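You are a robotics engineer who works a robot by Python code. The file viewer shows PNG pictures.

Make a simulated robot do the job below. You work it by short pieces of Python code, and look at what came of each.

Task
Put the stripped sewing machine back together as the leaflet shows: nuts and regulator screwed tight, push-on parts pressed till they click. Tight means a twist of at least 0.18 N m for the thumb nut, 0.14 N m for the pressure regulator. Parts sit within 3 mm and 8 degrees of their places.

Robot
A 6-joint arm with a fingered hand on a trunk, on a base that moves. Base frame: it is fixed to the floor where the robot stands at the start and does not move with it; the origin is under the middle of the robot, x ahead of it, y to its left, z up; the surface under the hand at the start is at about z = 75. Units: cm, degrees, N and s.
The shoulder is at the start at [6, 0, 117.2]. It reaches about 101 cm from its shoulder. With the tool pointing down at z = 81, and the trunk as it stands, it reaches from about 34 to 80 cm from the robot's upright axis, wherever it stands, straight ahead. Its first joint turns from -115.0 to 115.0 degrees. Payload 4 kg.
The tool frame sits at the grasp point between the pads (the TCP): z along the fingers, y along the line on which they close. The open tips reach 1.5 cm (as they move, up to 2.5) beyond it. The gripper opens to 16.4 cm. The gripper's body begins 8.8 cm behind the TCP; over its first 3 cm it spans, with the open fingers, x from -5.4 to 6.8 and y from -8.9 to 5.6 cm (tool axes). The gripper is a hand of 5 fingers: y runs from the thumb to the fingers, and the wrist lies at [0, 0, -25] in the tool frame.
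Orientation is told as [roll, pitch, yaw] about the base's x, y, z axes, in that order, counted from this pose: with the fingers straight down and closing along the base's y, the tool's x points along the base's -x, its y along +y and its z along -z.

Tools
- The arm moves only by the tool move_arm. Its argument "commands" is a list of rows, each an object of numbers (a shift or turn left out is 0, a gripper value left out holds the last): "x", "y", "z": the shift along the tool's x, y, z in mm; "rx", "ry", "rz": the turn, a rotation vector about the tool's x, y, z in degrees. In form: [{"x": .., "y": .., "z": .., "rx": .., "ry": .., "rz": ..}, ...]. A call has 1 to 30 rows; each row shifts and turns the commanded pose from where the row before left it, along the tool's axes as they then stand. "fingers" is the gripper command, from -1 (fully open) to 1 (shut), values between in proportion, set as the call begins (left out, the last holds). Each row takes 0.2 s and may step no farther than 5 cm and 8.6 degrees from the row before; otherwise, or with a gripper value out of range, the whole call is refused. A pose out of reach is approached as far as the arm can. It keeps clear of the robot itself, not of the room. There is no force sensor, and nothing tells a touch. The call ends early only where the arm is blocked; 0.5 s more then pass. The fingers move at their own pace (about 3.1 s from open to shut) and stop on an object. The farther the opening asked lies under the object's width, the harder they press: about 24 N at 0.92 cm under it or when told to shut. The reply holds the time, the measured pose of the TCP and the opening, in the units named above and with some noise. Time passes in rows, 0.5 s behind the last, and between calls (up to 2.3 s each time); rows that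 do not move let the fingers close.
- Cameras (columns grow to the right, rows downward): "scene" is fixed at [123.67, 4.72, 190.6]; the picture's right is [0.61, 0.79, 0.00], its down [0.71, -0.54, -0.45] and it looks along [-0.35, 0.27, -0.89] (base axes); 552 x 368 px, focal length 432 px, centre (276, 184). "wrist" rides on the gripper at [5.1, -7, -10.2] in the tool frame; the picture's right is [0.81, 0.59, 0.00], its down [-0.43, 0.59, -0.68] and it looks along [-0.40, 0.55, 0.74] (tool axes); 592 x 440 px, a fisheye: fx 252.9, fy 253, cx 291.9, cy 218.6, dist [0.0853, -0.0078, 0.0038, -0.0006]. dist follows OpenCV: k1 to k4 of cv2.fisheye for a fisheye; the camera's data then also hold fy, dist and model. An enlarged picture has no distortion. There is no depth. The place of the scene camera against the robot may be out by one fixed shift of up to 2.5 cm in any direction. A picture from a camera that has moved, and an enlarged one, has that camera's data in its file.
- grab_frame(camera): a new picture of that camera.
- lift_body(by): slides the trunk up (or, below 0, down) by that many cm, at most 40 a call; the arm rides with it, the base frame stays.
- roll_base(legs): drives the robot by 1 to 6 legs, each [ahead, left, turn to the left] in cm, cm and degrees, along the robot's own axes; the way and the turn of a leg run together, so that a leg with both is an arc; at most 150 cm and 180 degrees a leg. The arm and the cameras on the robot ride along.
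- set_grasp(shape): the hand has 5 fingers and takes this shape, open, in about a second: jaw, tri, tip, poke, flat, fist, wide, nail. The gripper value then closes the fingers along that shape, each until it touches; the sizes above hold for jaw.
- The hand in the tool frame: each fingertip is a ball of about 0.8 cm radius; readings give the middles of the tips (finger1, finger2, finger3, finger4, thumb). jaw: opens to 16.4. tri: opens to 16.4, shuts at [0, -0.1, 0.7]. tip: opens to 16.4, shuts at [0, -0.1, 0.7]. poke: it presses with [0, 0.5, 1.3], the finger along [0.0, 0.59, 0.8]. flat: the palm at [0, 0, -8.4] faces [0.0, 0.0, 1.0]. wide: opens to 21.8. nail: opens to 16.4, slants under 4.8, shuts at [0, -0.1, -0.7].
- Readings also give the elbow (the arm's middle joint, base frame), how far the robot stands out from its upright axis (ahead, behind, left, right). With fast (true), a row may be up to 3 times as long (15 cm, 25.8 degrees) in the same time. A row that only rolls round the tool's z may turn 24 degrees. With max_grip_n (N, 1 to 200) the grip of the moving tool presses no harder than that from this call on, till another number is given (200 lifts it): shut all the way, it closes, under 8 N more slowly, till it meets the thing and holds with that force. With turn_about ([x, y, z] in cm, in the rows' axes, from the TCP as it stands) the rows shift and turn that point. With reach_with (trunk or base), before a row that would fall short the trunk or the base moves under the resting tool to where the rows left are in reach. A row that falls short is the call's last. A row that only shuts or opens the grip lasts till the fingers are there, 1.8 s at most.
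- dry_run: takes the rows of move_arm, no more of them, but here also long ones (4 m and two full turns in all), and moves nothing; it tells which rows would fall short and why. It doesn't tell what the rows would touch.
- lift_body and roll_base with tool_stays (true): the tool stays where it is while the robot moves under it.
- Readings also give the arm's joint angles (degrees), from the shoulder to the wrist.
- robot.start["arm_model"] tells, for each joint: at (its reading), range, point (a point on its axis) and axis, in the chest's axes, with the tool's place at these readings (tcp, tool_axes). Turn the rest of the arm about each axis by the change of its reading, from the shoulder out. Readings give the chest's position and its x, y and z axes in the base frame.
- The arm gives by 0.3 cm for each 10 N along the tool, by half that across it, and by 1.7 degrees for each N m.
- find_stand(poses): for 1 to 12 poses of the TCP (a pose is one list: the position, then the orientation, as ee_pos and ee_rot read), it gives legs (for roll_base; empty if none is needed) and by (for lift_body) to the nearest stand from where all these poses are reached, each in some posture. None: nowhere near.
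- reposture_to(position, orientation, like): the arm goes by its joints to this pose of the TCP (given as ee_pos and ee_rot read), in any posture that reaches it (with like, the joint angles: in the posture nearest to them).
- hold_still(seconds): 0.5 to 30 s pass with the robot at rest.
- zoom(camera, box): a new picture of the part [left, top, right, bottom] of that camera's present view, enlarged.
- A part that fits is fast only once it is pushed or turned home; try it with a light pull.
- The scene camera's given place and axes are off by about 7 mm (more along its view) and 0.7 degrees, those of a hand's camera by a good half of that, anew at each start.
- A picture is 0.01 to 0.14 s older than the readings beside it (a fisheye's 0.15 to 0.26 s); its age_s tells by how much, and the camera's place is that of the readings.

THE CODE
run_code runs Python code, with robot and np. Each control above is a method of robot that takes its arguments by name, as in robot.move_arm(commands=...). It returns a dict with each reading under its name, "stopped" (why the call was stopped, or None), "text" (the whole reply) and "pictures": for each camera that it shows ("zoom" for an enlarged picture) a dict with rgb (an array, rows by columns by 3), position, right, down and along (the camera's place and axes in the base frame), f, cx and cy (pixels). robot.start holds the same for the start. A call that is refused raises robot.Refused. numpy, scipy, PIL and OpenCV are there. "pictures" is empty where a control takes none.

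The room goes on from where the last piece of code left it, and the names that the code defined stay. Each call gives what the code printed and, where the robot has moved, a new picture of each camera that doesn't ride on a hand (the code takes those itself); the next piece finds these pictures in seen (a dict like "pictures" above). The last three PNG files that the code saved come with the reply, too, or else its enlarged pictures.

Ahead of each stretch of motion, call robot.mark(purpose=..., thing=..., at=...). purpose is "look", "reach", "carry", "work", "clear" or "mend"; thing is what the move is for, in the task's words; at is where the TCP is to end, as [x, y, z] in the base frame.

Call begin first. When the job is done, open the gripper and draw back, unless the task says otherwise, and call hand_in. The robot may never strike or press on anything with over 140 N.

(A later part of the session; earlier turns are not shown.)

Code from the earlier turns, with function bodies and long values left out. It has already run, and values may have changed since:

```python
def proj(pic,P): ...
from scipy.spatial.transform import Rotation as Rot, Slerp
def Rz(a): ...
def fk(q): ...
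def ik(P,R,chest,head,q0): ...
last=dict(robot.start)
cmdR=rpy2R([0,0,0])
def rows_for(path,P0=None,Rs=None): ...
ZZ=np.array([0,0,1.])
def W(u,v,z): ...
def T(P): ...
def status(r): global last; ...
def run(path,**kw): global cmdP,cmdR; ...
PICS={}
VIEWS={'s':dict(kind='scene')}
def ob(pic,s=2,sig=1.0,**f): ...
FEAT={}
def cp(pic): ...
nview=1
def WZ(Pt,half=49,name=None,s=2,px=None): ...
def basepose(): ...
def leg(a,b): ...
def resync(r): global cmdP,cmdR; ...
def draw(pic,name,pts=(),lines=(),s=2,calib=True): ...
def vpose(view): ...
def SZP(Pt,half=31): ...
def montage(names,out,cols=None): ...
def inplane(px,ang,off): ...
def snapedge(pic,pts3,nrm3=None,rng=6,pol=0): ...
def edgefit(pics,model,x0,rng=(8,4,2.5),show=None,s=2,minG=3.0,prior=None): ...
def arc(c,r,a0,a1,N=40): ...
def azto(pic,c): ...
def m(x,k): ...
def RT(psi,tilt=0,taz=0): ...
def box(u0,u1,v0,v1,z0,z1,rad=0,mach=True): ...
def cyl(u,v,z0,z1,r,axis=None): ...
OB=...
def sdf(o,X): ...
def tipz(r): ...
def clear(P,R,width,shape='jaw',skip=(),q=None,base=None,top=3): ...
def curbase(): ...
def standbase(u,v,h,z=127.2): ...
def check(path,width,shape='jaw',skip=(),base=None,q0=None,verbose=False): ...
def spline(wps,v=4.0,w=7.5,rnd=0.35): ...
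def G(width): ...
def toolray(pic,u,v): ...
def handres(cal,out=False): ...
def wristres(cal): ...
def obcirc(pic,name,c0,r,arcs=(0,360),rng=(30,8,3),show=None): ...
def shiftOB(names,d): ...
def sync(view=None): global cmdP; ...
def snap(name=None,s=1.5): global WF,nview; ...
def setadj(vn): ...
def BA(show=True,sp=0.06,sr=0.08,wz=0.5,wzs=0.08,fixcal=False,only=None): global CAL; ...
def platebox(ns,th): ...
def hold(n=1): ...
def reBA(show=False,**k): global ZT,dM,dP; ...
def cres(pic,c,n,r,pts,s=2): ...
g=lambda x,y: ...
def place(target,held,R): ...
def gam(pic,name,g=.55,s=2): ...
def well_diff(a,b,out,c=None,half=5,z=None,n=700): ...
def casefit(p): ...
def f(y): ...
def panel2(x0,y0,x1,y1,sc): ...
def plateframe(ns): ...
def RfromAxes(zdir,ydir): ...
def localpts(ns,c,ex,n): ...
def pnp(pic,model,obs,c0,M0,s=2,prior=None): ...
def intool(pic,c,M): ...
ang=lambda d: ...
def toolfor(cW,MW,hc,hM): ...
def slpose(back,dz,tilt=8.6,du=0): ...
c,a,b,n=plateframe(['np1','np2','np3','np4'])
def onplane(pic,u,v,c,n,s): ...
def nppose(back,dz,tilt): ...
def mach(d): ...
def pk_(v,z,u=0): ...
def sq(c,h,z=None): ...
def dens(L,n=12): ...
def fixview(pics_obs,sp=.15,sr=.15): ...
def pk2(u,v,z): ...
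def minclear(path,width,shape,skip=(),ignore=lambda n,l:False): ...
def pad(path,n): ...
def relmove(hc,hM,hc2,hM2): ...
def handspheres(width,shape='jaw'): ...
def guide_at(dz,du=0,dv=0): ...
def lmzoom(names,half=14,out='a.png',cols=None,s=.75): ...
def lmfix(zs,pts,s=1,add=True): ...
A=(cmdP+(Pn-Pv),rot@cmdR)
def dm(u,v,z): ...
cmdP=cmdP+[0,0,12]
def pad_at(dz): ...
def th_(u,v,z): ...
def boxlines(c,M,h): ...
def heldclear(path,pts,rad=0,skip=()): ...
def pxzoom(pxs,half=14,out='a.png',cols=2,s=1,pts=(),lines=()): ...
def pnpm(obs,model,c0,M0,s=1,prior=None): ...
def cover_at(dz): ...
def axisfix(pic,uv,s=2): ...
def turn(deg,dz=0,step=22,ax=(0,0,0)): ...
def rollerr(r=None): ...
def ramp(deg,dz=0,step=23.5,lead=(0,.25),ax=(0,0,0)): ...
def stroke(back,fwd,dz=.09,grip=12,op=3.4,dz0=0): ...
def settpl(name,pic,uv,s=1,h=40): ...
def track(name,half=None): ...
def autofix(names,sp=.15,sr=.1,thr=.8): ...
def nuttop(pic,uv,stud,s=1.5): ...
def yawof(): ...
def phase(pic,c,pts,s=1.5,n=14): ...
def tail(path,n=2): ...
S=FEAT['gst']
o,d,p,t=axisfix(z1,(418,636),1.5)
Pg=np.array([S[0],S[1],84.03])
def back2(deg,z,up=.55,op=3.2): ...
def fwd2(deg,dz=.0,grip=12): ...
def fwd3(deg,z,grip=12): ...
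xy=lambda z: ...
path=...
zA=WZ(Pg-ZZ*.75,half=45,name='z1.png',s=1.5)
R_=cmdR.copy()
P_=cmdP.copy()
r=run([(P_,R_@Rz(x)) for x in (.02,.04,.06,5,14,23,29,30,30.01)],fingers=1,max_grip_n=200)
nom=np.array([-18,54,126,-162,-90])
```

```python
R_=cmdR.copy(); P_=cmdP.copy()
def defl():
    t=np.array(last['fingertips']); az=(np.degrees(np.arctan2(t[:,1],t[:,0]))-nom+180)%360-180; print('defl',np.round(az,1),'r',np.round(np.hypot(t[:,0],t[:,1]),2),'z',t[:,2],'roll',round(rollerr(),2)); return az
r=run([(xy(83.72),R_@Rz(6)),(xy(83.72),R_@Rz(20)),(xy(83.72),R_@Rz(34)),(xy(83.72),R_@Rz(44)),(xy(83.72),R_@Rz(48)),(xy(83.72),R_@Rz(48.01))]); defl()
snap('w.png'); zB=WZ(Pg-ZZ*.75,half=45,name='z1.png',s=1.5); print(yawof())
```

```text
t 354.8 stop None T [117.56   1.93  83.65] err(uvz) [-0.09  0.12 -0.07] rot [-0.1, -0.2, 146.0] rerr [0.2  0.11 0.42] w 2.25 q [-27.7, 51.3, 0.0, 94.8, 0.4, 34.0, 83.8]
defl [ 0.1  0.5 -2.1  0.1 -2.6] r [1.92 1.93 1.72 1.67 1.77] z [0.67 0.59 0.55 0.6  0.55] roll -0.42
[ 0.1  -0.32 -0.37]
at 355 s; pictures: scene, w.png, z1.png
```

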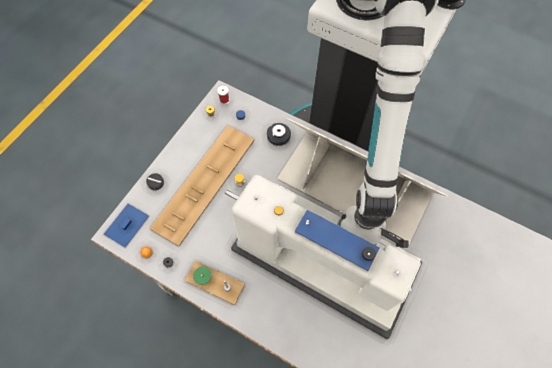

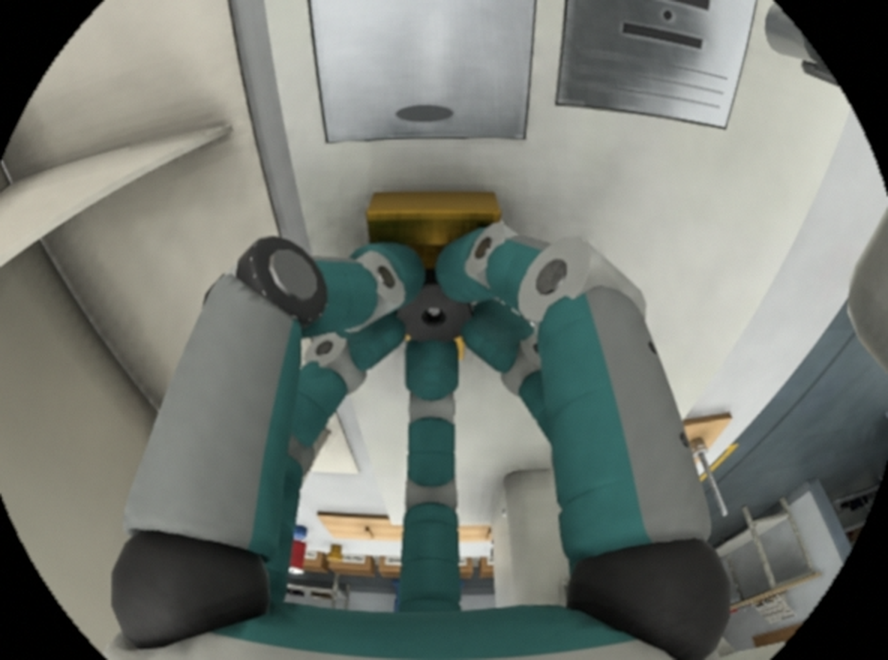

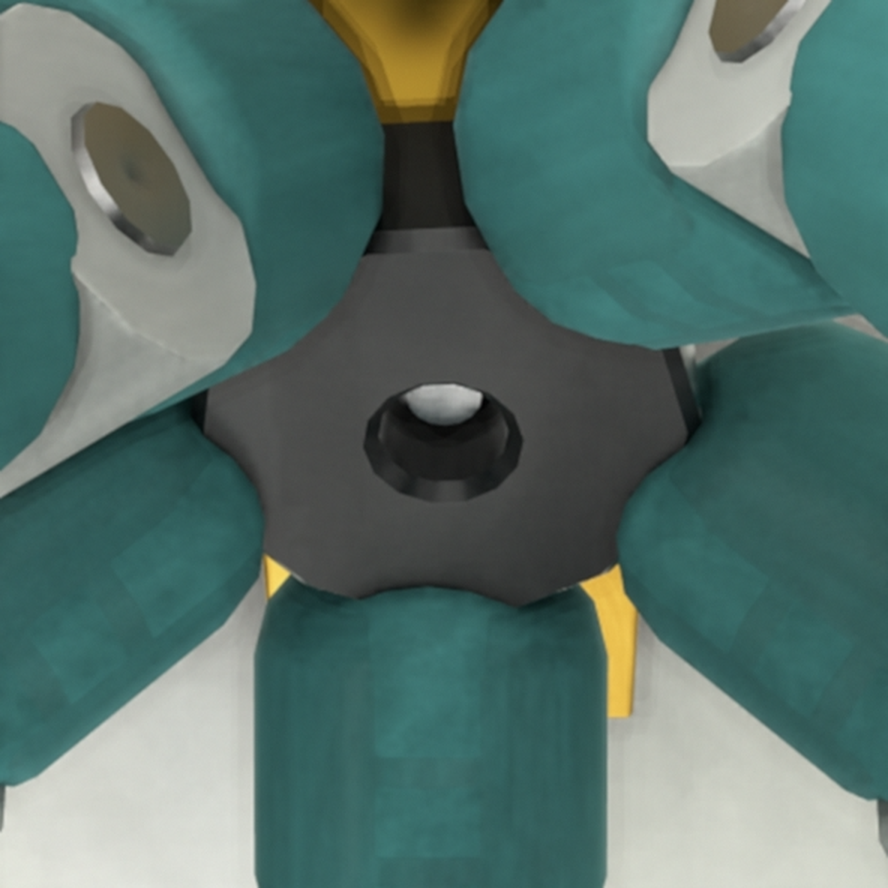

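```python
def deepback(deg,z=83.64):
    R_=cmdR.copy(); n=int(np.ceil((deg-15.1)/23.5)); a=np.cumsum(np.r_[.1,8,np.full(n,(deg-15.1)/n),7])
    zs=[84.3]+[84.6]*(n+1)+[84.45]
    return run([(xy(zz),R_@Rz(-x)) for zz,x in zip(zs,a)]+[(xy(zz),R_@Rz(-deg)) for zz in (83.95,z+.04,z)],fingers=G(2.85))
def deepfwd(deg,grip=200,z=83.68):
    R_=cmdR.copy(); n=int(np.ceil((deg-15)/20)); a=np.cumsum(np.r_[.02,.02,.02,6,np.full(n,(deg-15.06)/n),9])
    r=run([(xy(z),R_@Rz(x)) for x in a],fingers=1,max_grip_n=grip); return defl()
r=deepback(148)
snap(); zA=WZ(Pg-ZZ*.75,half=45,name='z1.png',s=1)
az=deepfwd(148)
snap('w.png'); zB=WZ(Pg-ZZ*.75,half=45,name='z2.png',s=1.5); print(yawof())
```

```text
t 357.4 stop None T [117.49   1.83  83.92] err(uvz) [-0.15  0.02  0.28] rot [-0.1, 0.2, -66.2] rerr [0.14 0.17 0.22] w 2.85 q [-27.8, 51.3, 0.0, 94.6, 0.0, 34.2, -63.7]
t 360.5 stop None T [118.15   1.91  83.7 ] err(uvz) [0.51 0.1  0.02] rot [0.1, 0.2, 146.1] rerr [-0.2  -0.11  0.52] w 2.03 q [-28.0, 51.3, 0.0, 94.7, 0.3, 33.8, 84.2]
defl [-39.9 -61.3 -69.6 -56.3  -1.2] r [1.36 1.41 1.75 2.06 1.44] z [ 0.32  0.   -0.08  0.19  0.47] roll -0.52
[-0.13  0.07 -0.48]
at 361 s; pictures: scene, z1.png, w.png, z2.png
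```

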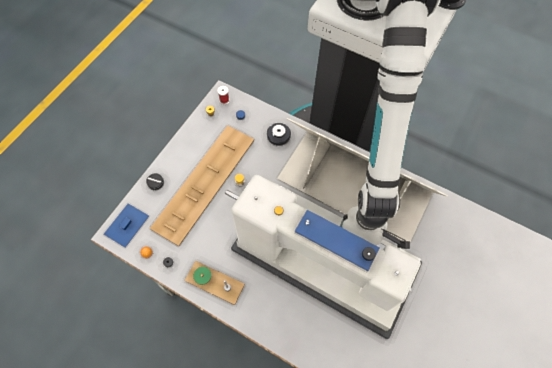

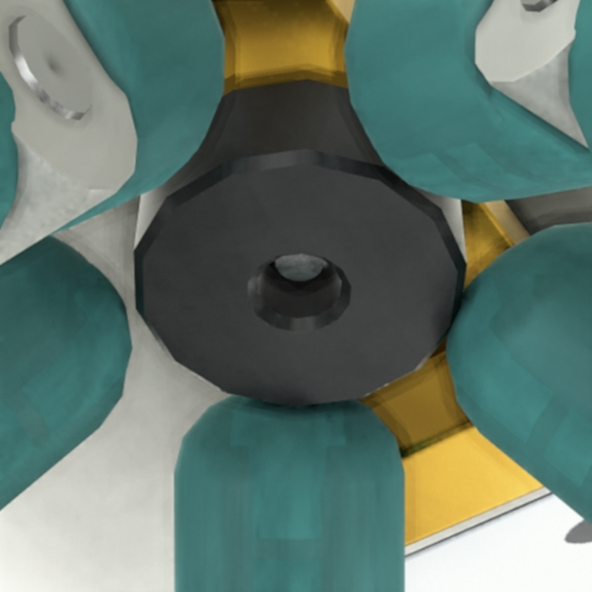

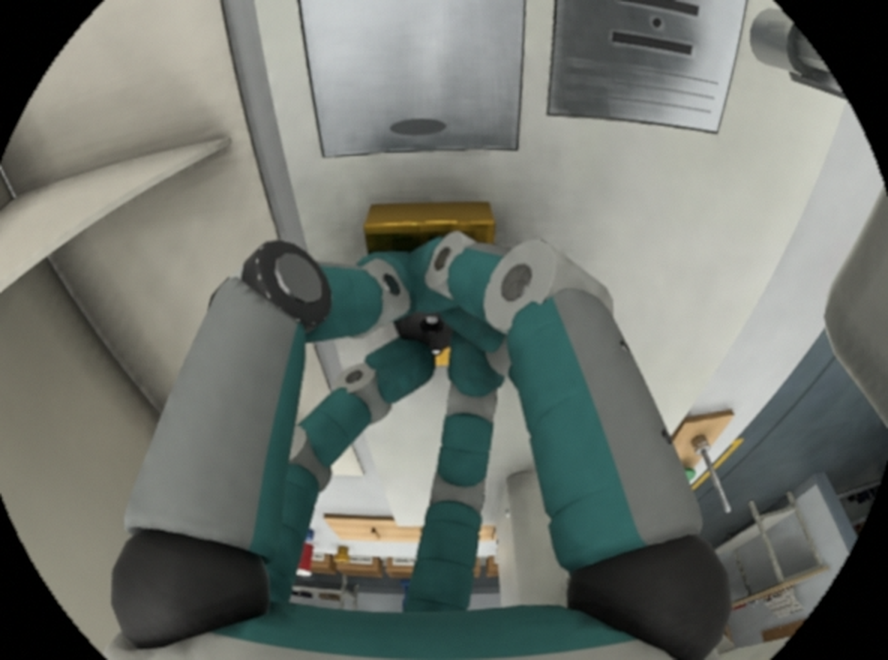

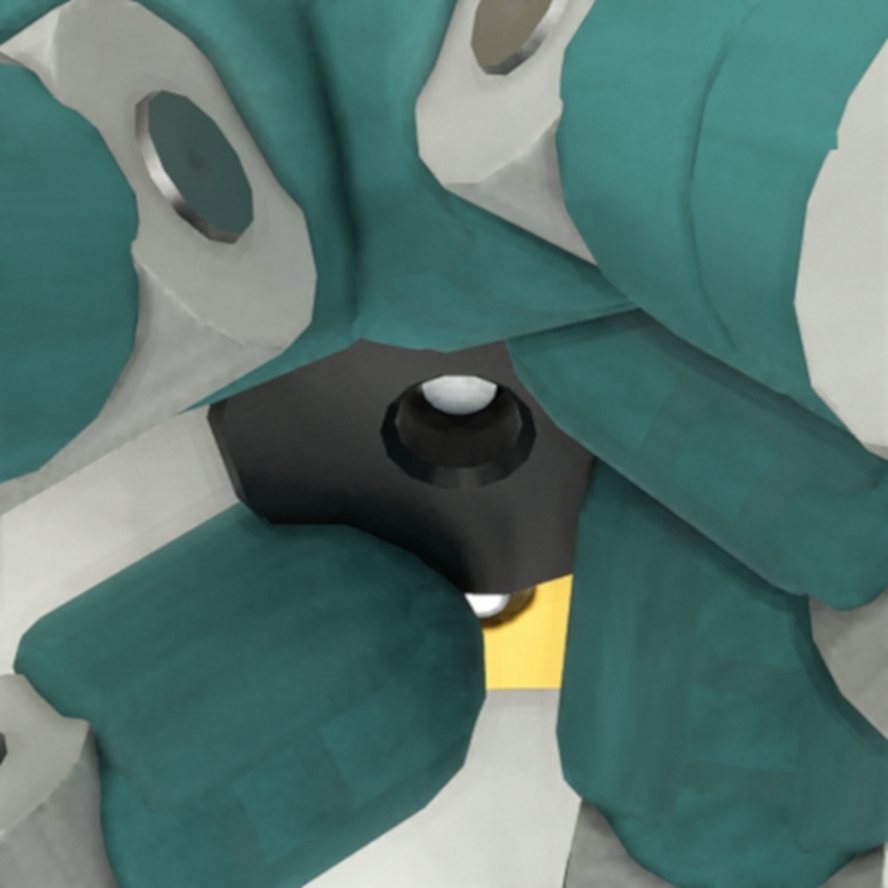

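```python
robot.mark(purpose='clear',thing='thumb nut',at=[float(x) for x in xy(87.0)])
R_=cmdR.copy()
r=run([(xy(83.8),R_),(xy(84.3),R_),(xy(85.3),R_),(xy(86.5),R_),(xy(86.95),R_),(xy(87.0),R_)],fingers=G(4.3)); defl()
snap('w.png'); zB=WZ(Pg-ZZ*1.5,half=36,name='z2.png',s=1.5); print(yawof())
print(r['text'])
```

```text
t 362.1 stop None T [117.58   1.97  87.17] err(uvz) [-0.06  0.16  0.17] rot [0.1, 0.0, 145.9] rerr [-0.08  0.06  0.32] w 4.27 q [-27.8, 47.1, 0.0, 96.4, -0.1, 36.6, 84.4]
defl [ 0.2  0.7 -1.8 -2.7 -1.2] r [2.95 2.89 2.94 2.88 2.89] z [0.74 0.75 0.68 0.59 0.56] roll -0.32
[-0.15 -0.1  -0.3 ]
time: 362.1
ee_pos: [108.6, 45.12, 87.17]
ee_rot: [0.1, 0.0, 145.9]
width: 4.27
shape: jaw
fingertips: [[2.81, -0.9, 0.74], [1.67, 2.36, 0.75], [-1.65, 2.43, 0.68], [-2.78, -0.76, 0.59], [-0.06, -2.89, 0.56]]
joint angles: [-27.8, 47.1, 0.0, 96.4, -0.1, 36.6, 84.4]
elbow: [87.44, 62.43, 142.4]
joints allow a turn about the tool's z of: [80.0, -250.0]
trunk travel left (down, up): [-74.1, 24.9]
robot x, y, heading: [63.54, 85.77, -67.7]
stands out: [62.4, 34.8, 37.9, 30.8]
chest position: [63.61, 86.28, 121.37]
chest axes: [[0.381, -0.9246, -0.0017], [0.9246, 0.381, -0.0019], [0.0024, -0.0008, 1.0]]
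at 362 s; pictures: scene, w.png, z2.png
```

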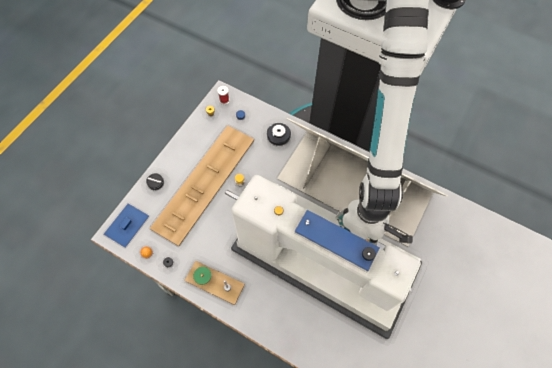

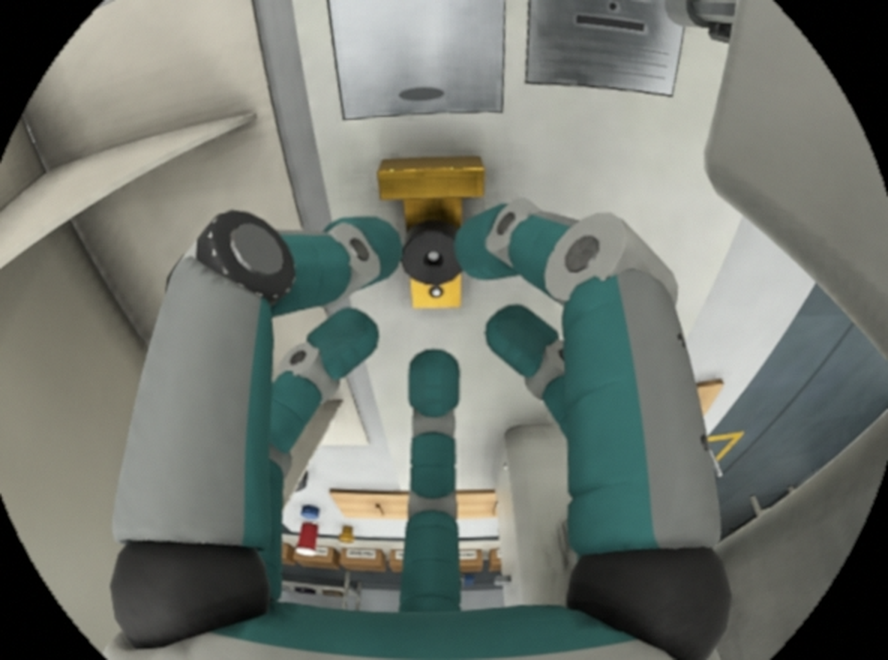

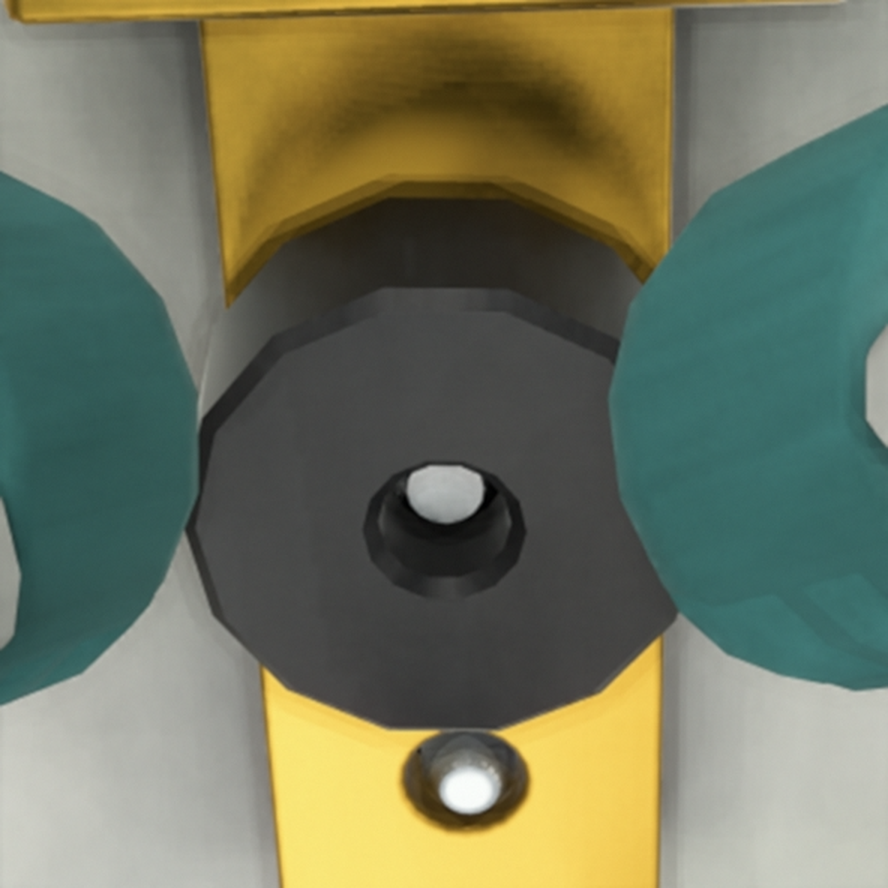

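```python
OB['nutG']=('cyl',np.array([S[0],S[1],82.5]),np.eye(3),.77,1.32)
print(basepose(), T(np.array(last['chest position'])))
N3=FEAT['nut3']
for bv in (55,54.2):
  for zc in (121,113,109,105):
    b=standbase(84,bv,-90,zc); q,e=ik(N3+ZZ*.55,RT(41),b[0],b[1],np.array([0,80,0,30,0,60,-136.])); q2,e2=ik(N3+ZZ*(3.3+121-zc),RT(41),b[0]+ZZ*(121-zc),b[1],q)
    print(bv,zc,np.round(q),round(e,2),clear(N3+ZZ*.55,RT(41),4.3,'jaw',('p_nut3',),q,b,3),np.round(q2),round(e2,2))
for nm,P in (('stA',FEAT['stA']+ZZ*1),('stR',FEAT['stR']+ZZ*3),('reg',FEAT['reg']+ZZ*.3)):
  for zc in (121,115,109):
    b=standbase(84,54.2,-90,zc); q,e=ik(P,RT(0),b[0],b[1],np.array([0,60,0,60,0,60,-70.])); print(nm,zc,np.round(q),round(e,2))
print([ (j['range']) for j in robot.start['arm_model']['joints']] if 'joints' in robot.start['arm_model'] else robot.start['arm_model'])
```

```text
[ 90.65  56.36 -89.3 ] [ 90.9   56.8  121.37]
55 121 [   5.   98.    0.   12.   -0.   66. -136.] 1.71 [(0.3, 'table', 'nail'), (1.5, 'p_orange', 'f1'), (2.0, 'p_felt', 'f3')] [   5.   96.    0.   12.   -0.   69. -136.] 1.3
55 113 [   5.   92.    0.   12.   -0.   75. -136.] 0.71 [(0.3, 'table', 'nail'), (1.5, 'p_orange', 'f1'), (2.0, 'p_felt', 'f3')] [   5.   90.    0.   12.   -0.   77. -136.] 0.49
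55 109 [   5.   89.    0.   12.   -0.   78. -136.] 0.41 [(0.3, 'table', 'nail'), (1.5, 'p_orange', 'f1'), (2.0, 'p_felt', 'f3')] [   5.   87.    0.   12.   -0.   81. -136.] 0.28
55 105 [   5.   85.    0.   13.   -0.   81. -136.] 0.25 [(0.3, 'table', 'nail'), (1.5, 'p_orange', 'f1'), (2.0, 'p_felt', 'f3')] [   5.   81.    0.   17.   -0.   81. -136.] 0.27
54.2 121 [   5.   98.    0.   12.   -0.   67. -136.] 1.21 [(0.3, 'table', 'nail'), (1.5, 'p_orange', 'f1'), (2.0, 'p_felt', 'f3')] [   5.   96.    0.   12.   -0.   70. -136.] 0.81
54.2 113 [   5.   92.    0.   12.   -0.   76. -136.] 0.21 [(0.3, 'table', 'nail'), (1.5, 'p_orange', 'f1'), (2.0, 'p_felt', 'f3')] [   5.   91.    0.   10.   -0.   79. -136.] 0.0
54.2 109 [   5.   85.    0.   19.   -0.   76. -136.] 0.0 [(0.3, 'table', 'nail'), (1.5, 'p_orange', 'f1'), (2.0, 'p_felt', 'f3')] [   5.   81.    0.   23.   -0.   76. -136.] 0.0
54.2 105 [   5.   80.    0.   24.   -0.   77. -136.] 0.0 [(0.3, 'table', 'nail'), (1.5, 'p_orange', 'f1'), (2.0, 'p_felt', 'f3')] [   5.   77.    0.   25.   -0.   78. -136.] 0.0
stA 121 [-22.  36.   0.  82.  -0.  62. -68.] 0.0
stA 115 [-22.  33.   0.  78.  -0.  69. -68.] 0.0
stA 109 [-22.  31.   0.  73.  -0.  77. -68.] 0.0
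stR 121 [-38.  56.   0.  46.  -0.  77. -52.] 0.0
stR 115 [-38.  52.   0.  45.  -0.  81. -52.] 0.63
stR 109 [-38.  47.   0.  47.  -0.  81. -52.] 2.02
reg 121 [  40.   47.    0.  125.   -1.    8. -130.] 0.0
reg 115 [  40.   36.    0.  129.   -0.   15. -130.] 0.0
reg 109 [  40.   26.    0.  131.   -0.   22. -130.] 0.0
{'at': [-30.74, 6.95, 0.0, 96.04, 0.03, 76.99, -59.26], 'range': [[-112.0, 112.0], [-18.0, 155.0], [0.0, 0.0], [2.0, 147.0], [-164.0, 164.0], [-81.0, 81.0], [-172.0, 172.0]], 'point': [[5.9, -0.17, -9.96], [5.89, -0.19, 0.04], [6.99, 0.45, 10.55], [12.85, 3.92, 34.6], [24.44, 10.81, 35.51], [47.47, 24.51, 29.37], [47.47, 24.52, 22.37]], 'axis': [[0.0009, 0.0016, -1.0], [-0.5112, 0.8595, 0.0009], [0.0, 0.0, 0.0], [-0.5112, 0.8595, 0.0009], [0.8377, 0.4985, -0.2232], [-0.5111, 0.8595, 0.0014], [0.001, 0.0022, -1.0]], 'slides': [False, False, False, False, False, False, False], 'tcp': [47.49, 24.56, 4.37], 'tool_axes': [[-1.0, 0.0, -0.001], [0.0, 1.0, 0.0022], [0.001, 0.0022, -1.0]]}
at 362 s; pictures: none, as the robot has not moved
```

```python
R_=cmdR.copy()
wps=[(W(112,6.3,89),RT(-146)),(W(98,6.5,90),RT(-146)),(W(85.5,6,92),RT(-125))]
path=spline(wps,v=4.8); print(len(path)); q=check(path,4.3)
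b2=standbase(84,54.2,-90,121.3); 
print(clear(W(78.6,3.8,92),RT(-125.7),4.3))
robot.mark(purpose='reach',thing='thumb nut',at=[float(x) for x in N3+ZZ*.55])
r=run(path)
lg=leg(basepose(),(84,54.2,-90)); print(lg)
r=robot.roll_base(legs=[lg]); resync(r); status(r); print(basepose())
```

```text
9
ikerr 0.00 q end [  7.  31.   0. 119.  -0.  31.  28.] j6 [28. 35.] maxstep 12.0 [(1.7, 'leaf', 'palm'), (2.2, 'arm', 'f2'), (2.5, 'nutG', 'nail'), (2.6, 'pillar', 'f2')]
[(5.4, 'leaf', 'cam'), (7.6, 'pillar', 'f1'), (8.5, 'shaft', 'f2')]
t 364.4 stop None T [85.4   6.04 92.34] err(uvz) [-0.1   0.04  0.34] rot [0.0, -0.3, 167.0] rerr [0.07 0.29 0.4 ] w 4.32 q [7.7, 29.7, 0.0, 119.1, -0.3, 31.1, 28.0]
[2.115633290950827, -6.665130112495093, -0.6999999999999886]
t 365.8 stop None T [78.05  3.92 92.25] err(uvz) [0. 0. 0.] rot [0.0, -0.3, 166.1] rerr [0. 0. 0.] w 4.32 q [7.6, 29.7, 0.0, 119.1, -0.5, 31.1, 28.4]
[ 84.08  55.15 -90.  ]
at 366 s; pictures: scene
```

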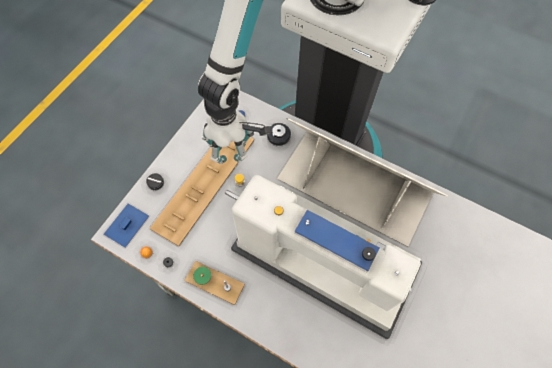

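```python
print(T(np.array(last['chest position'])),last['robot x, y, heading'])
ch,hd=curbase(); q=np.array(last['joint angles']); print(fk(q)[0], T(ch+Rz(hd)@fk(q)[0]), T(cmdP))
Rn=RT(41)
for dz in (-12,-14,-16,-18):
    q,e=ik(N3+ZZ*.55,Rn,ch+ZZ*dz,hd,np.array([0,80,0,30,0,60,-136.])); q2,e2=ik(N3+ZZ*(3.3-dz),Rn,ch,hd,q); print(dz,np.round(q),round(e,2),np.round(q2),round(e2,2))
Ph=N3+ZZ*(3.3+15)
path=spline([(W(77.5,-10,94),RT(-45)),(Ph,Rn)],v=4.5,w=16); print(len(path)); check(path,4.3)
print(robot.dry_run(commands=rows_for(path))['text'])
```

```text
[ 84.03  54.62 121.28] [57.87, 82.23, -68.4]
[ 50.68  -6.23 -28.78] [77.8   3.95 92.5 ] [78.05  3.92 92.25]
-12 [   5.   89.    0.   12.   -0.   79. -136.] 0.19 [   5.   87.    0.   12.   -0.   81. -136.] 0.06
-14 [   5.   88.    0.   12.   -0.   80. -136.] 0.09 [   5.   84.    0.   15.   -0.   81. -136.] 0.02
-16 [   5.   85.    0.   14.   -0.   81. -136.] 0.03 [   5.   81.    0.   18.   -0.   81. -136.] 0.05
-18 [   5.   82.    0.   17.   -0.   81. -136.] 0.03 [   5.   78.    0.   21.   -0.   81. -136.] 0.13
12
ikerr 0.03 q end [   5.   82.    0.   17.   -0.   81. -136.] j6 [32. 81.] maxstep 18.0 [(1.8, 'shaft', 'f2'), (5.9, 'leaf', 'cam'), (6.4, 'pillar', 'f2'), (10.9, 'spst', 'f2')]
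every row is in reach
fingertips at the last pose, as now bent (base frame): [[78.5, 3.8, 94.1], [81.0, 6.2, 94.1], [84.0, 4.6, 94.1], [83.5, 1.2, 94.2], [80.1, 0.7, 94.2]]
at 366 s; pictures: scene
```

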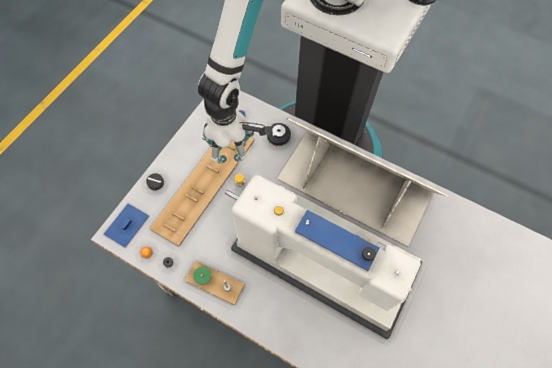

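```python
Rn=RT(41,1.5,85); Ph=N3+ZZ*(3.4+14)
path=spline([(W(77.0,-10,93.3),RT(-45,.7,85)),(Ph,Rn)],v=4.5,w=16); print(len(path)); check(path,4.3)
d=robot.dry_run(commands=rows_for(path+[(N3+ZZ*14.5,Rn)]))['text']; print(d)
if d.startswith('every'):
    r=run(path,fast=True)
    r=robot.lift_body(by=-14); cmdP=cmdP-ZZ*14; status(r)
    snap('w.png'); z1=WZ(N3,half=30,name='z1.png',s=1.5); draw(z1,'z1.png',pts=['nut3'],s=1.5)
```

```text
12
ikerr 0.00 q end [   5.   78.    0.   27.   -0.   74. -136.] j6 [32. 74.] maxstep 15.0 [(2.2, 'shaft', 'f2'), (5.9, 'leaf', 'cam'), (6.9, 'pillar', 'f2'), (11.5, 'spst', 'palm')]
every row is in reach
fingertips at the last pose, as now bent (base frame): [[78.5, 3.7, 90.2], [81.0, 6.1, 90.2], [84.1, 4.6, 90.3], [83.5, 1.2, 90.5], [80.1, 0.7, 90.4]]
t 368.8 stop None T [ 76.9  -27.02  93.9 ] err(uvz) [-0.01 -0.01  0.06] rot [-1.1, -1.3, -27.4] rerr [-0.14 -0.22 -0.01] w 4.32 q [5.5, 76.0, 0.0, 29.2, 0.2, 73.0, -136.6]
t 371.0 stop None T [ 77.01 -27.09  80.03] err(uvz) [ 0.09 -0.08  0.19] rot [-1.1, -1.3, -27.5] rerr [-0.14 -0.22 -0.11] w 4.32 q [5.4, 75.9, 0.0, 29.0, 0.2, 73.3, -136.4]
at 371 s; pictures: scene, w.png, z1.png
```

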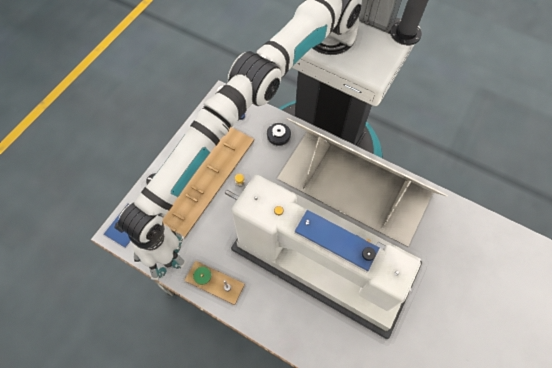

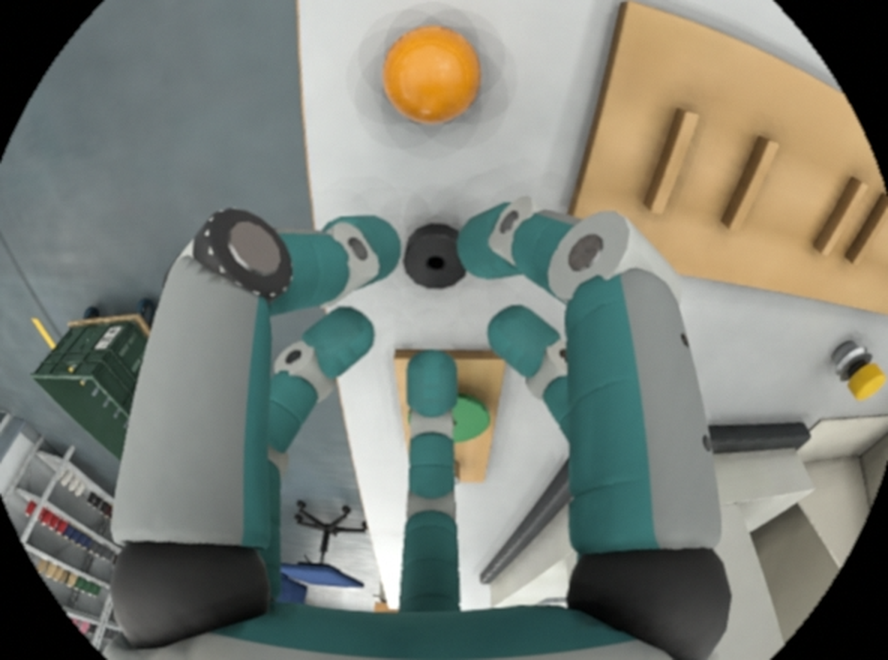

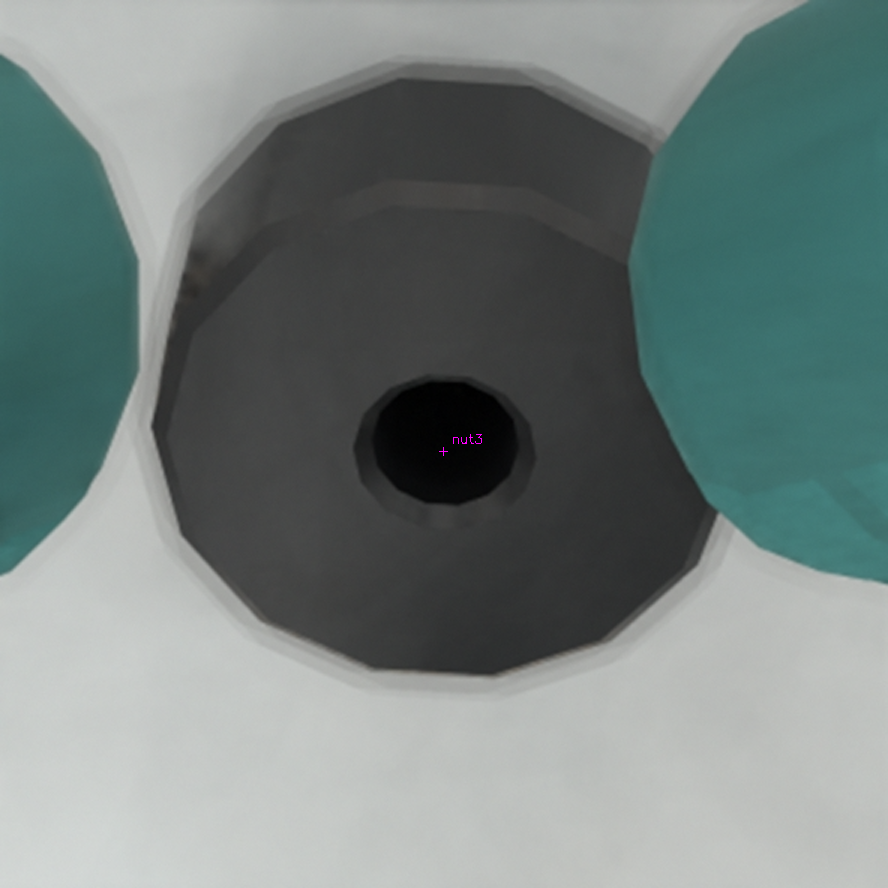

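```python
ob(z1,s=1.5,nut3=(445,451)); fixview([(z1,{'nut3':(445*2/1.5,451*2/1.5)})])
PICS['ocap_a']=WZ(None,px=np.array([432,75])/1.5,half=48,name='z2.png',s=1.5)
sync()
Pg=N3+ZZ*.47
path=tail(spline([(Pg+ZZ*1.2,Rn),(Pg,Rn)],v=1.5))
check(path,4.3,skip=('p_nut3',))
r=run(path)
r=run(hold(),fingers=1,max_grip_n=12); defl()
snap('w.png'); z1=WZ(N3,half=40,name='z1.png',s=1)
```

```text
fix [ 0.   -0.01  0.  ] [-0. -0. -0.] res mm [0.]
sync [ 0.13 -0.07  0.15]
ikerr 0.00 q end [   5.   80.    0.   25.   -0.   73. -136.] j6 [73. 74.] maxstep 3.0 [(0.1, 'table', 'nail'), (1.5, 'p_orange', 'f1'), (1.9, 'p_felt', 'f3'), (3.1, 'p_rack', 'f2')]
t 372.5 stop None T [ 76.81 -27.01  76.96] err(uvz) [-0.1  -0.    0.05] rot [-1.1, -1.3, -27.5] rerr [-0.14 -0.22 -0.11] w 4.32 q [5.6, 78.8, 0.0, 28.2, 0.2, 71.3, -136.6]
t 374.2 stop None T [ 76.81 -27.02  76.96] err(uvz) [-0.11 -0.01  0.05] rot [-1.1, -1.3, -27.5] rerr [-0.14 -0.22 -0.11] w 2.47 q [5.6, 78.8, 0.0, 28.2, 0.2, 71.2, -136.6]
defl [-0.9  1.2  1.9  0.7 -1.7] r [1.88 1.68 1.77 1.87 1.97] z [0.62 0.5  0.58 0.62 0.59] roll 0.11
at 374 s; pictures: scene, z2.png, w.png, z1.png
```

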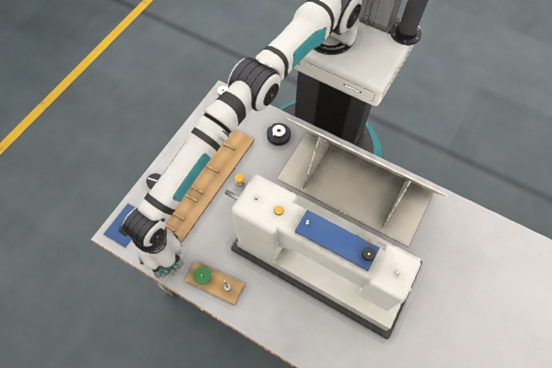

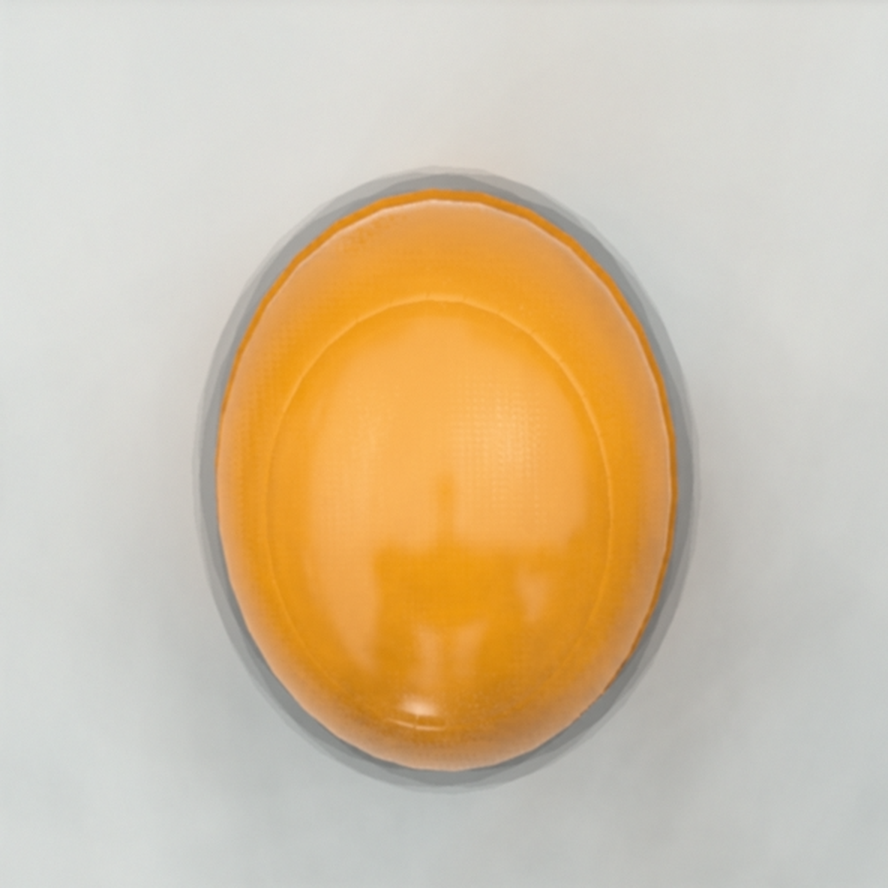

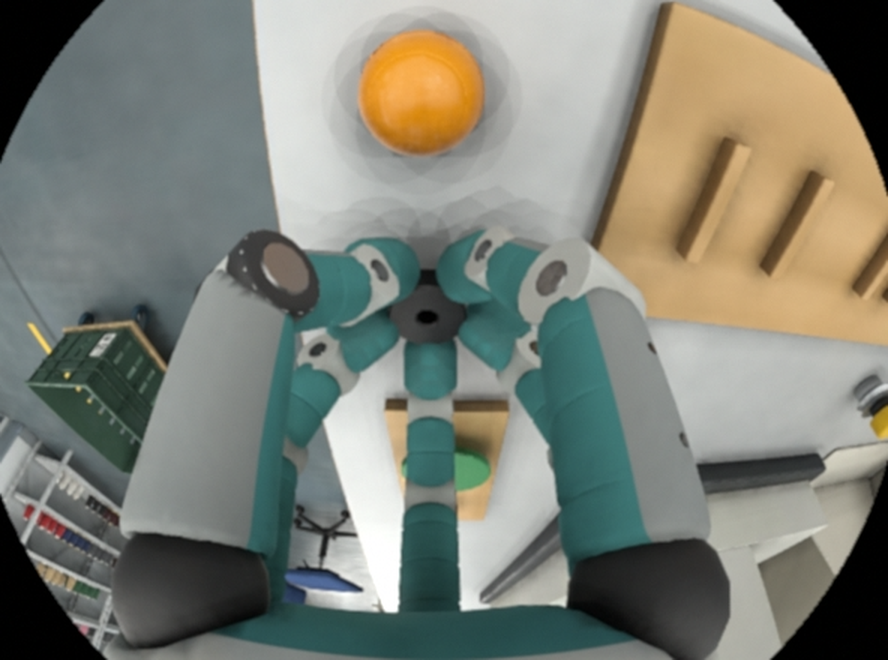

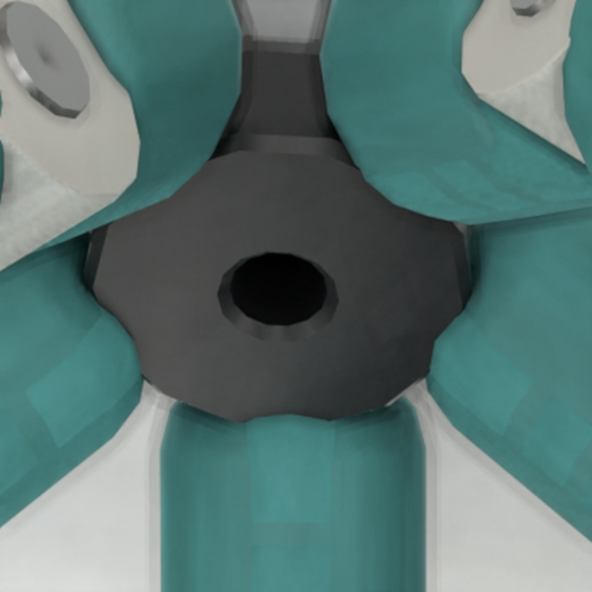

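```python
PICS['ocap_b']=WZ(None,px=np.array([421,93])/1.5,half=55)
OB.pop('p_nut3',None); S=FEAT['stA']
robot.mark(purpose='carry',thing='thumb nut',at=[float(S[0]),float(S[1]),107.3])
r=robot.lift_body(by=15); cmdP=cmdP+ZZ*15; status(r)
Rs_=RT(95); Ph=S+ZZ*(1.53+.5+1.3)
wps=[(W(79,-19,101),RT(48,1,85)),(W(86,-10,111),RT(65)),(Ph+W(-4,0,1.5),RT(92)),(Ph+W(0,0,.8),Rs_),(Ph,Rs_)]
path=tail(spline(wps,v=4.6)); print(len(path)); check(path,2.2); print(heldclear(path,[[0,0,1.3]],1.4))
print(robot.dry_run(commands=rows_for(path))['text'])
```

```text
t 377.3 stop None T [ 76.87 -27.12  91.71] err(uvz) [-0.04 -0.11 -0.2 ] rot [-1.0, -1.3, -27.5] rerr [-0.05 -0.27 -0.11] w 2.43 q [5.5, 79.6, 0.0, 27.2, 0.3, 71.5, -136.5]
14
ikerr 0.00 q end [ -22.   36.    0.   81.   -0.   64. -163.] j6 [61. 67.] maxstep 15.0 [(1.9, 'stA', 'nail'), (2.7, 'cover', 'nail'), (3.4, 'trayA', 'nail'), (3.5, 'trayR', 'nail')]
(0.6, 'stA')
every row is in reach
fingertips at the last pose, as now bent (base frame): [[101.4, 30.2, 108.7], [101.2, 32.3, 108.7], [103.1, 33.3, 108.7], [104.7, 31.9, 108.7], [103.7, 29.8, 108.7]]
at 377 s; pictures: scene, 735_zoom.png
```

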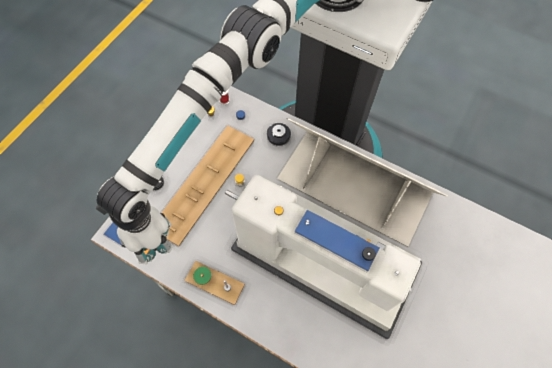

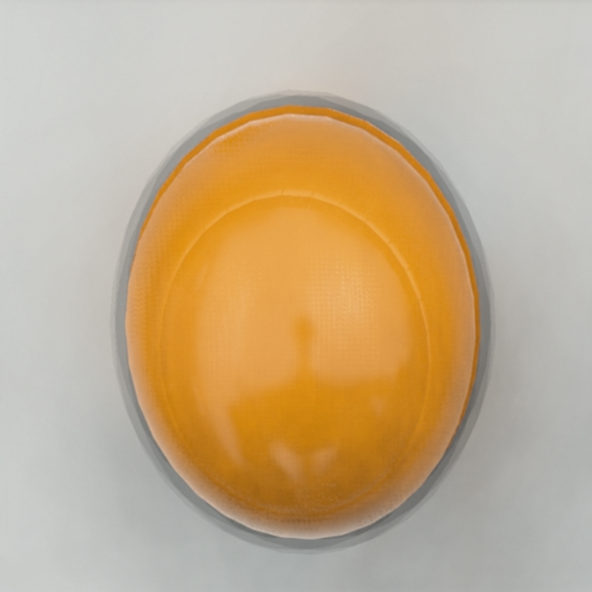

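```python
r=run(path); defl()
snap('w.png'); z1=WZ(Ph-ZZ*1.6,half=45); draw(z1,'z1.png',pts=['stA'],s=1.5)
draw(WF,'w.png',pts=['stA','boss','spst','CA','CB','CC','CD'],s=1.5)
```

```text
t 380.6 stop None T [107.25  -8.49 109.29] err(uvz) [-0.01  0.09 -0.06] rot [-0.2, 0.1, 26.6] rerr [-0.22 -0.    0.  ] w 2.45 q [-22.0, 35.2, 0.0, 81.2, -0.2, 63.2, -162.9]
defl [-0.9 -0.7  1.9  0.7 -1.7] r [1.88 1.71 1.77 1.87 1.97] z [0.62 0.59 0.58 0.62 0.59] roll -0.0
at 381 s; pictures: scene, z1.png, w.png
```

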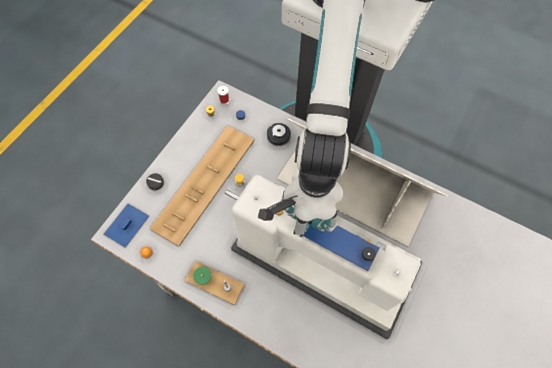

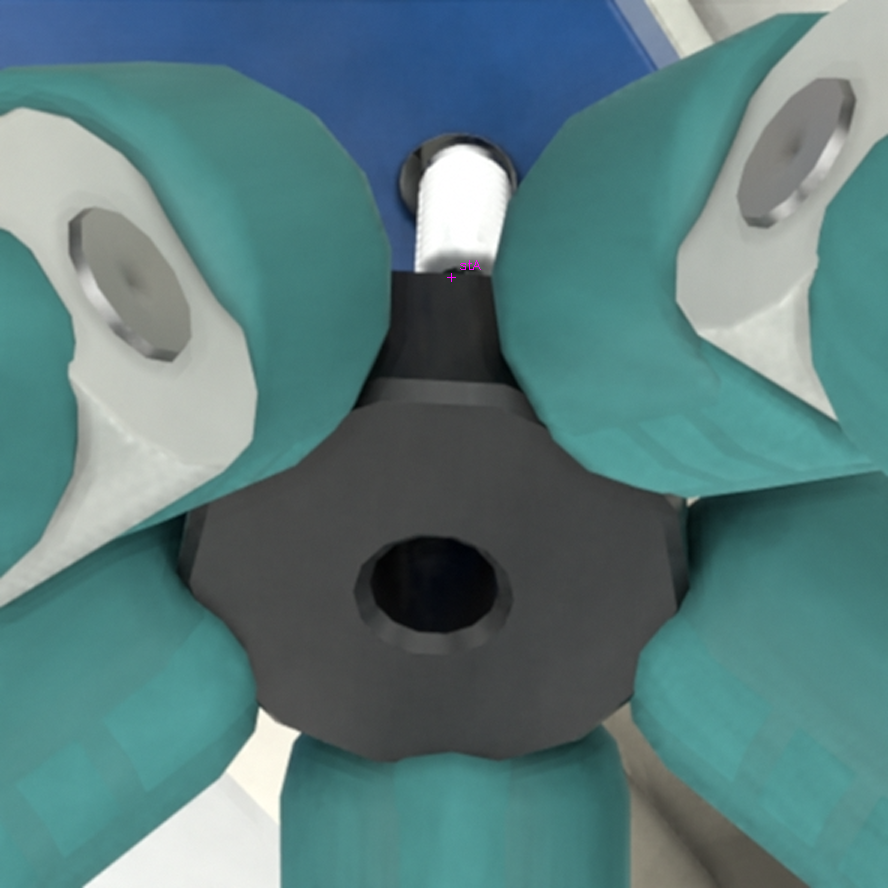

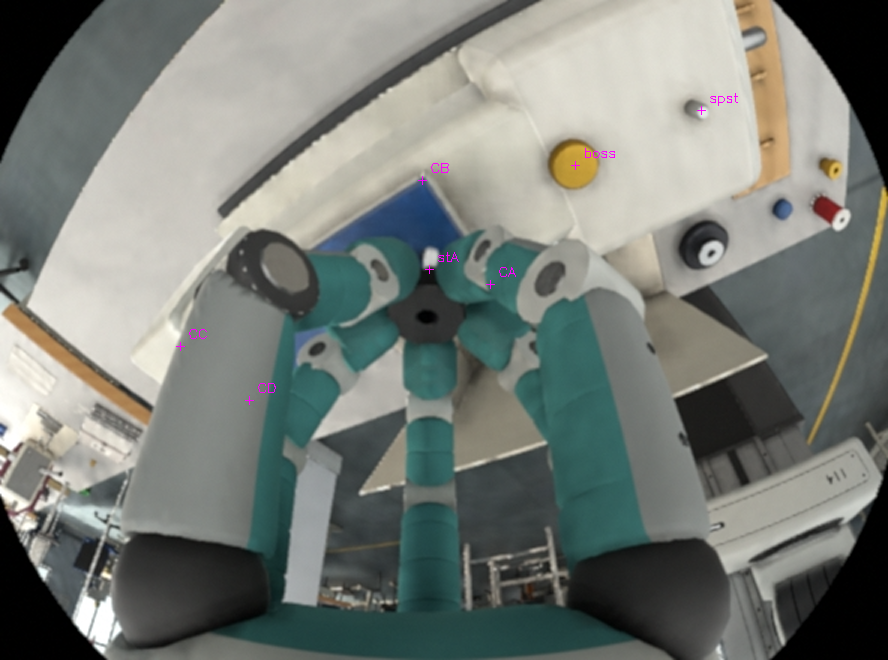

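```python
zs=lmzoom(['boss','spst','CB'],half=20,out='a.png',cols=3,s=1)
PICS['boss_a']=zs['boss']; PICS['spst_a']=zs['spst']
print(T(autofix(['boss','spst'])))
print(proj(cp(z1),S)*1.5)
o,d,p,t=axisfix(z1,(434,594),1.5); print('nut on axis',p,'on z=.45',o+d*(.45-o[2])/d[2])
t_=np.array(last['fingertips']); A=np.c_[2*t_[:,:2],np.ones(5)]; c=np.linalg.lstsq(A,(t_[:,:2]**2).sum(1),rcond=None)[0]; print('tips circle',c[:2],np.sqrt(c[2]+c[:2]@c[:2]))
```

```text
no boss 0.74
no spst 0.66
Traceback (most recent call last):
  File "code239", line 3, in <module>
    print(T(autofix(['boss','spst'])))
            ~~~~~~~^^^^^^^^^^^^^^^^^
  File "code195", line 21, in autofix
    fixview(po,sp,sr); return vpose(WF['view'])[0]
    ~~~~~~~^^^^^^^^^^
  File "code106", line 3, in fixview
    vn=pics_obs[0][0]['view']; a=VIEWS[vn]['adj']
       ~~~~~~~~^^^
IndexError: list index out of range
at 381 s; pictures: a.png
```

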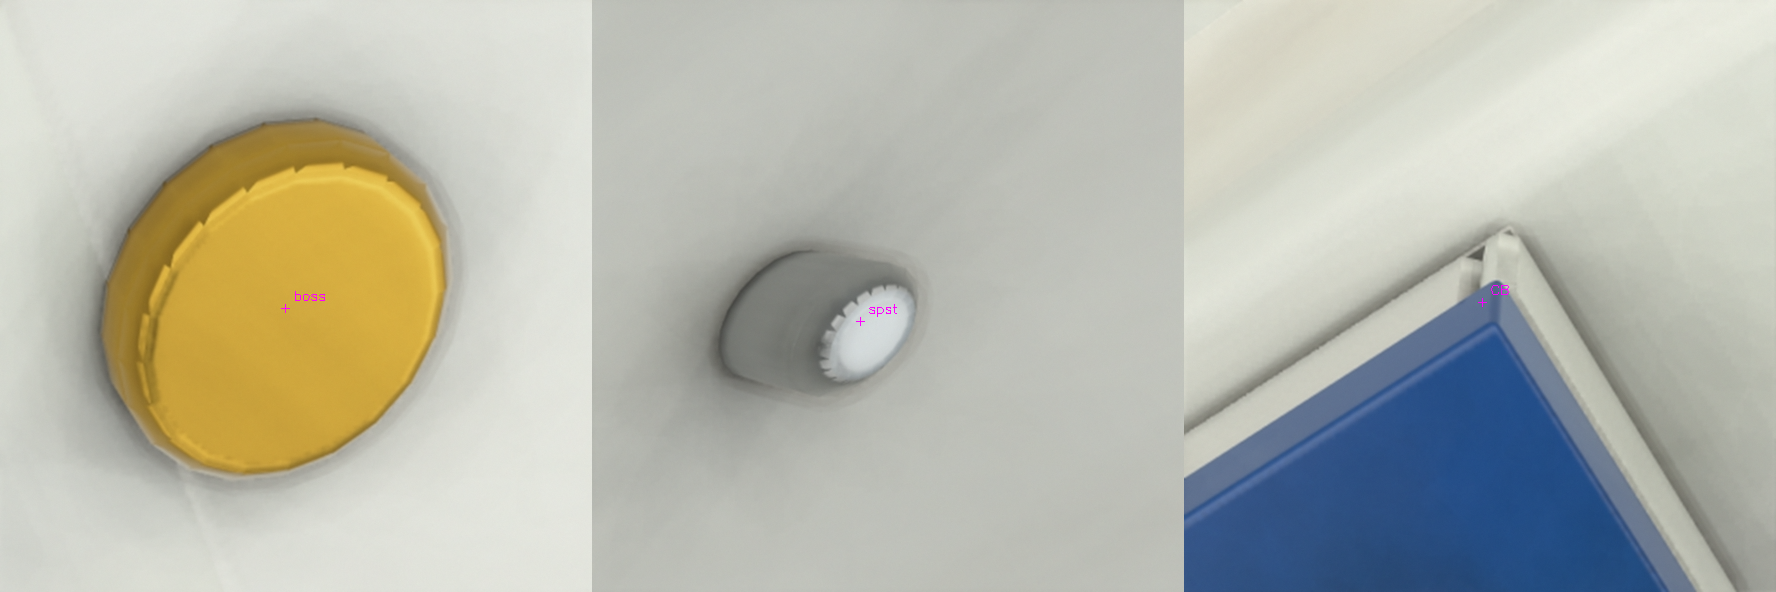

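```python
lmfix(zs,{'boss':(294,322),'spst':(870,334),'CB':(1496,324)},s=1)
print(T(vpose(WF['view'])[0]),proj(cp(z1),S)*1.5)
settpl('boss',zs['boss'],(294,322),h=170); settpl('spst',zs['spst'],(870-592,334),h=70)
o,d,p,t=axisfix(z1,(434,594),1.5); print('nut on axis',p,'on z=.45',o+d*(.45-o[2])/d[2])
t_=np.array(last['fingertips']); A=np.c_[2*t_[:,:2],np.ones(5)]; c=np.linalg.lstsq(A,(t_[:,:2]**2).sum(1),rcond=None)[0]; print('tips circle',c[:2],np.sqrt(c[2]+c[:2]@c[:2]))
Pv,Rv=vpose(WF['view']); print('stud in tool',Rv.T@(S-Pv))
```

```text
fix [ 0.01 -0.11 -0.05] [-0.01  0.01 -0.09] res mm [0.15 0.08 0.23]
[107.24  -8.59 109.22] [464.35 294.26]
nut on axis [-0.1  -0.08  0.37] on z=.45 [-0.15 -0.02  0.45]
tips circle [-0.01 -0.13] 1.8415871079615354
stud in tool [-0.02  0.02  3.2 ]
at 381 s; pictures: none, as the robot has not moved
```

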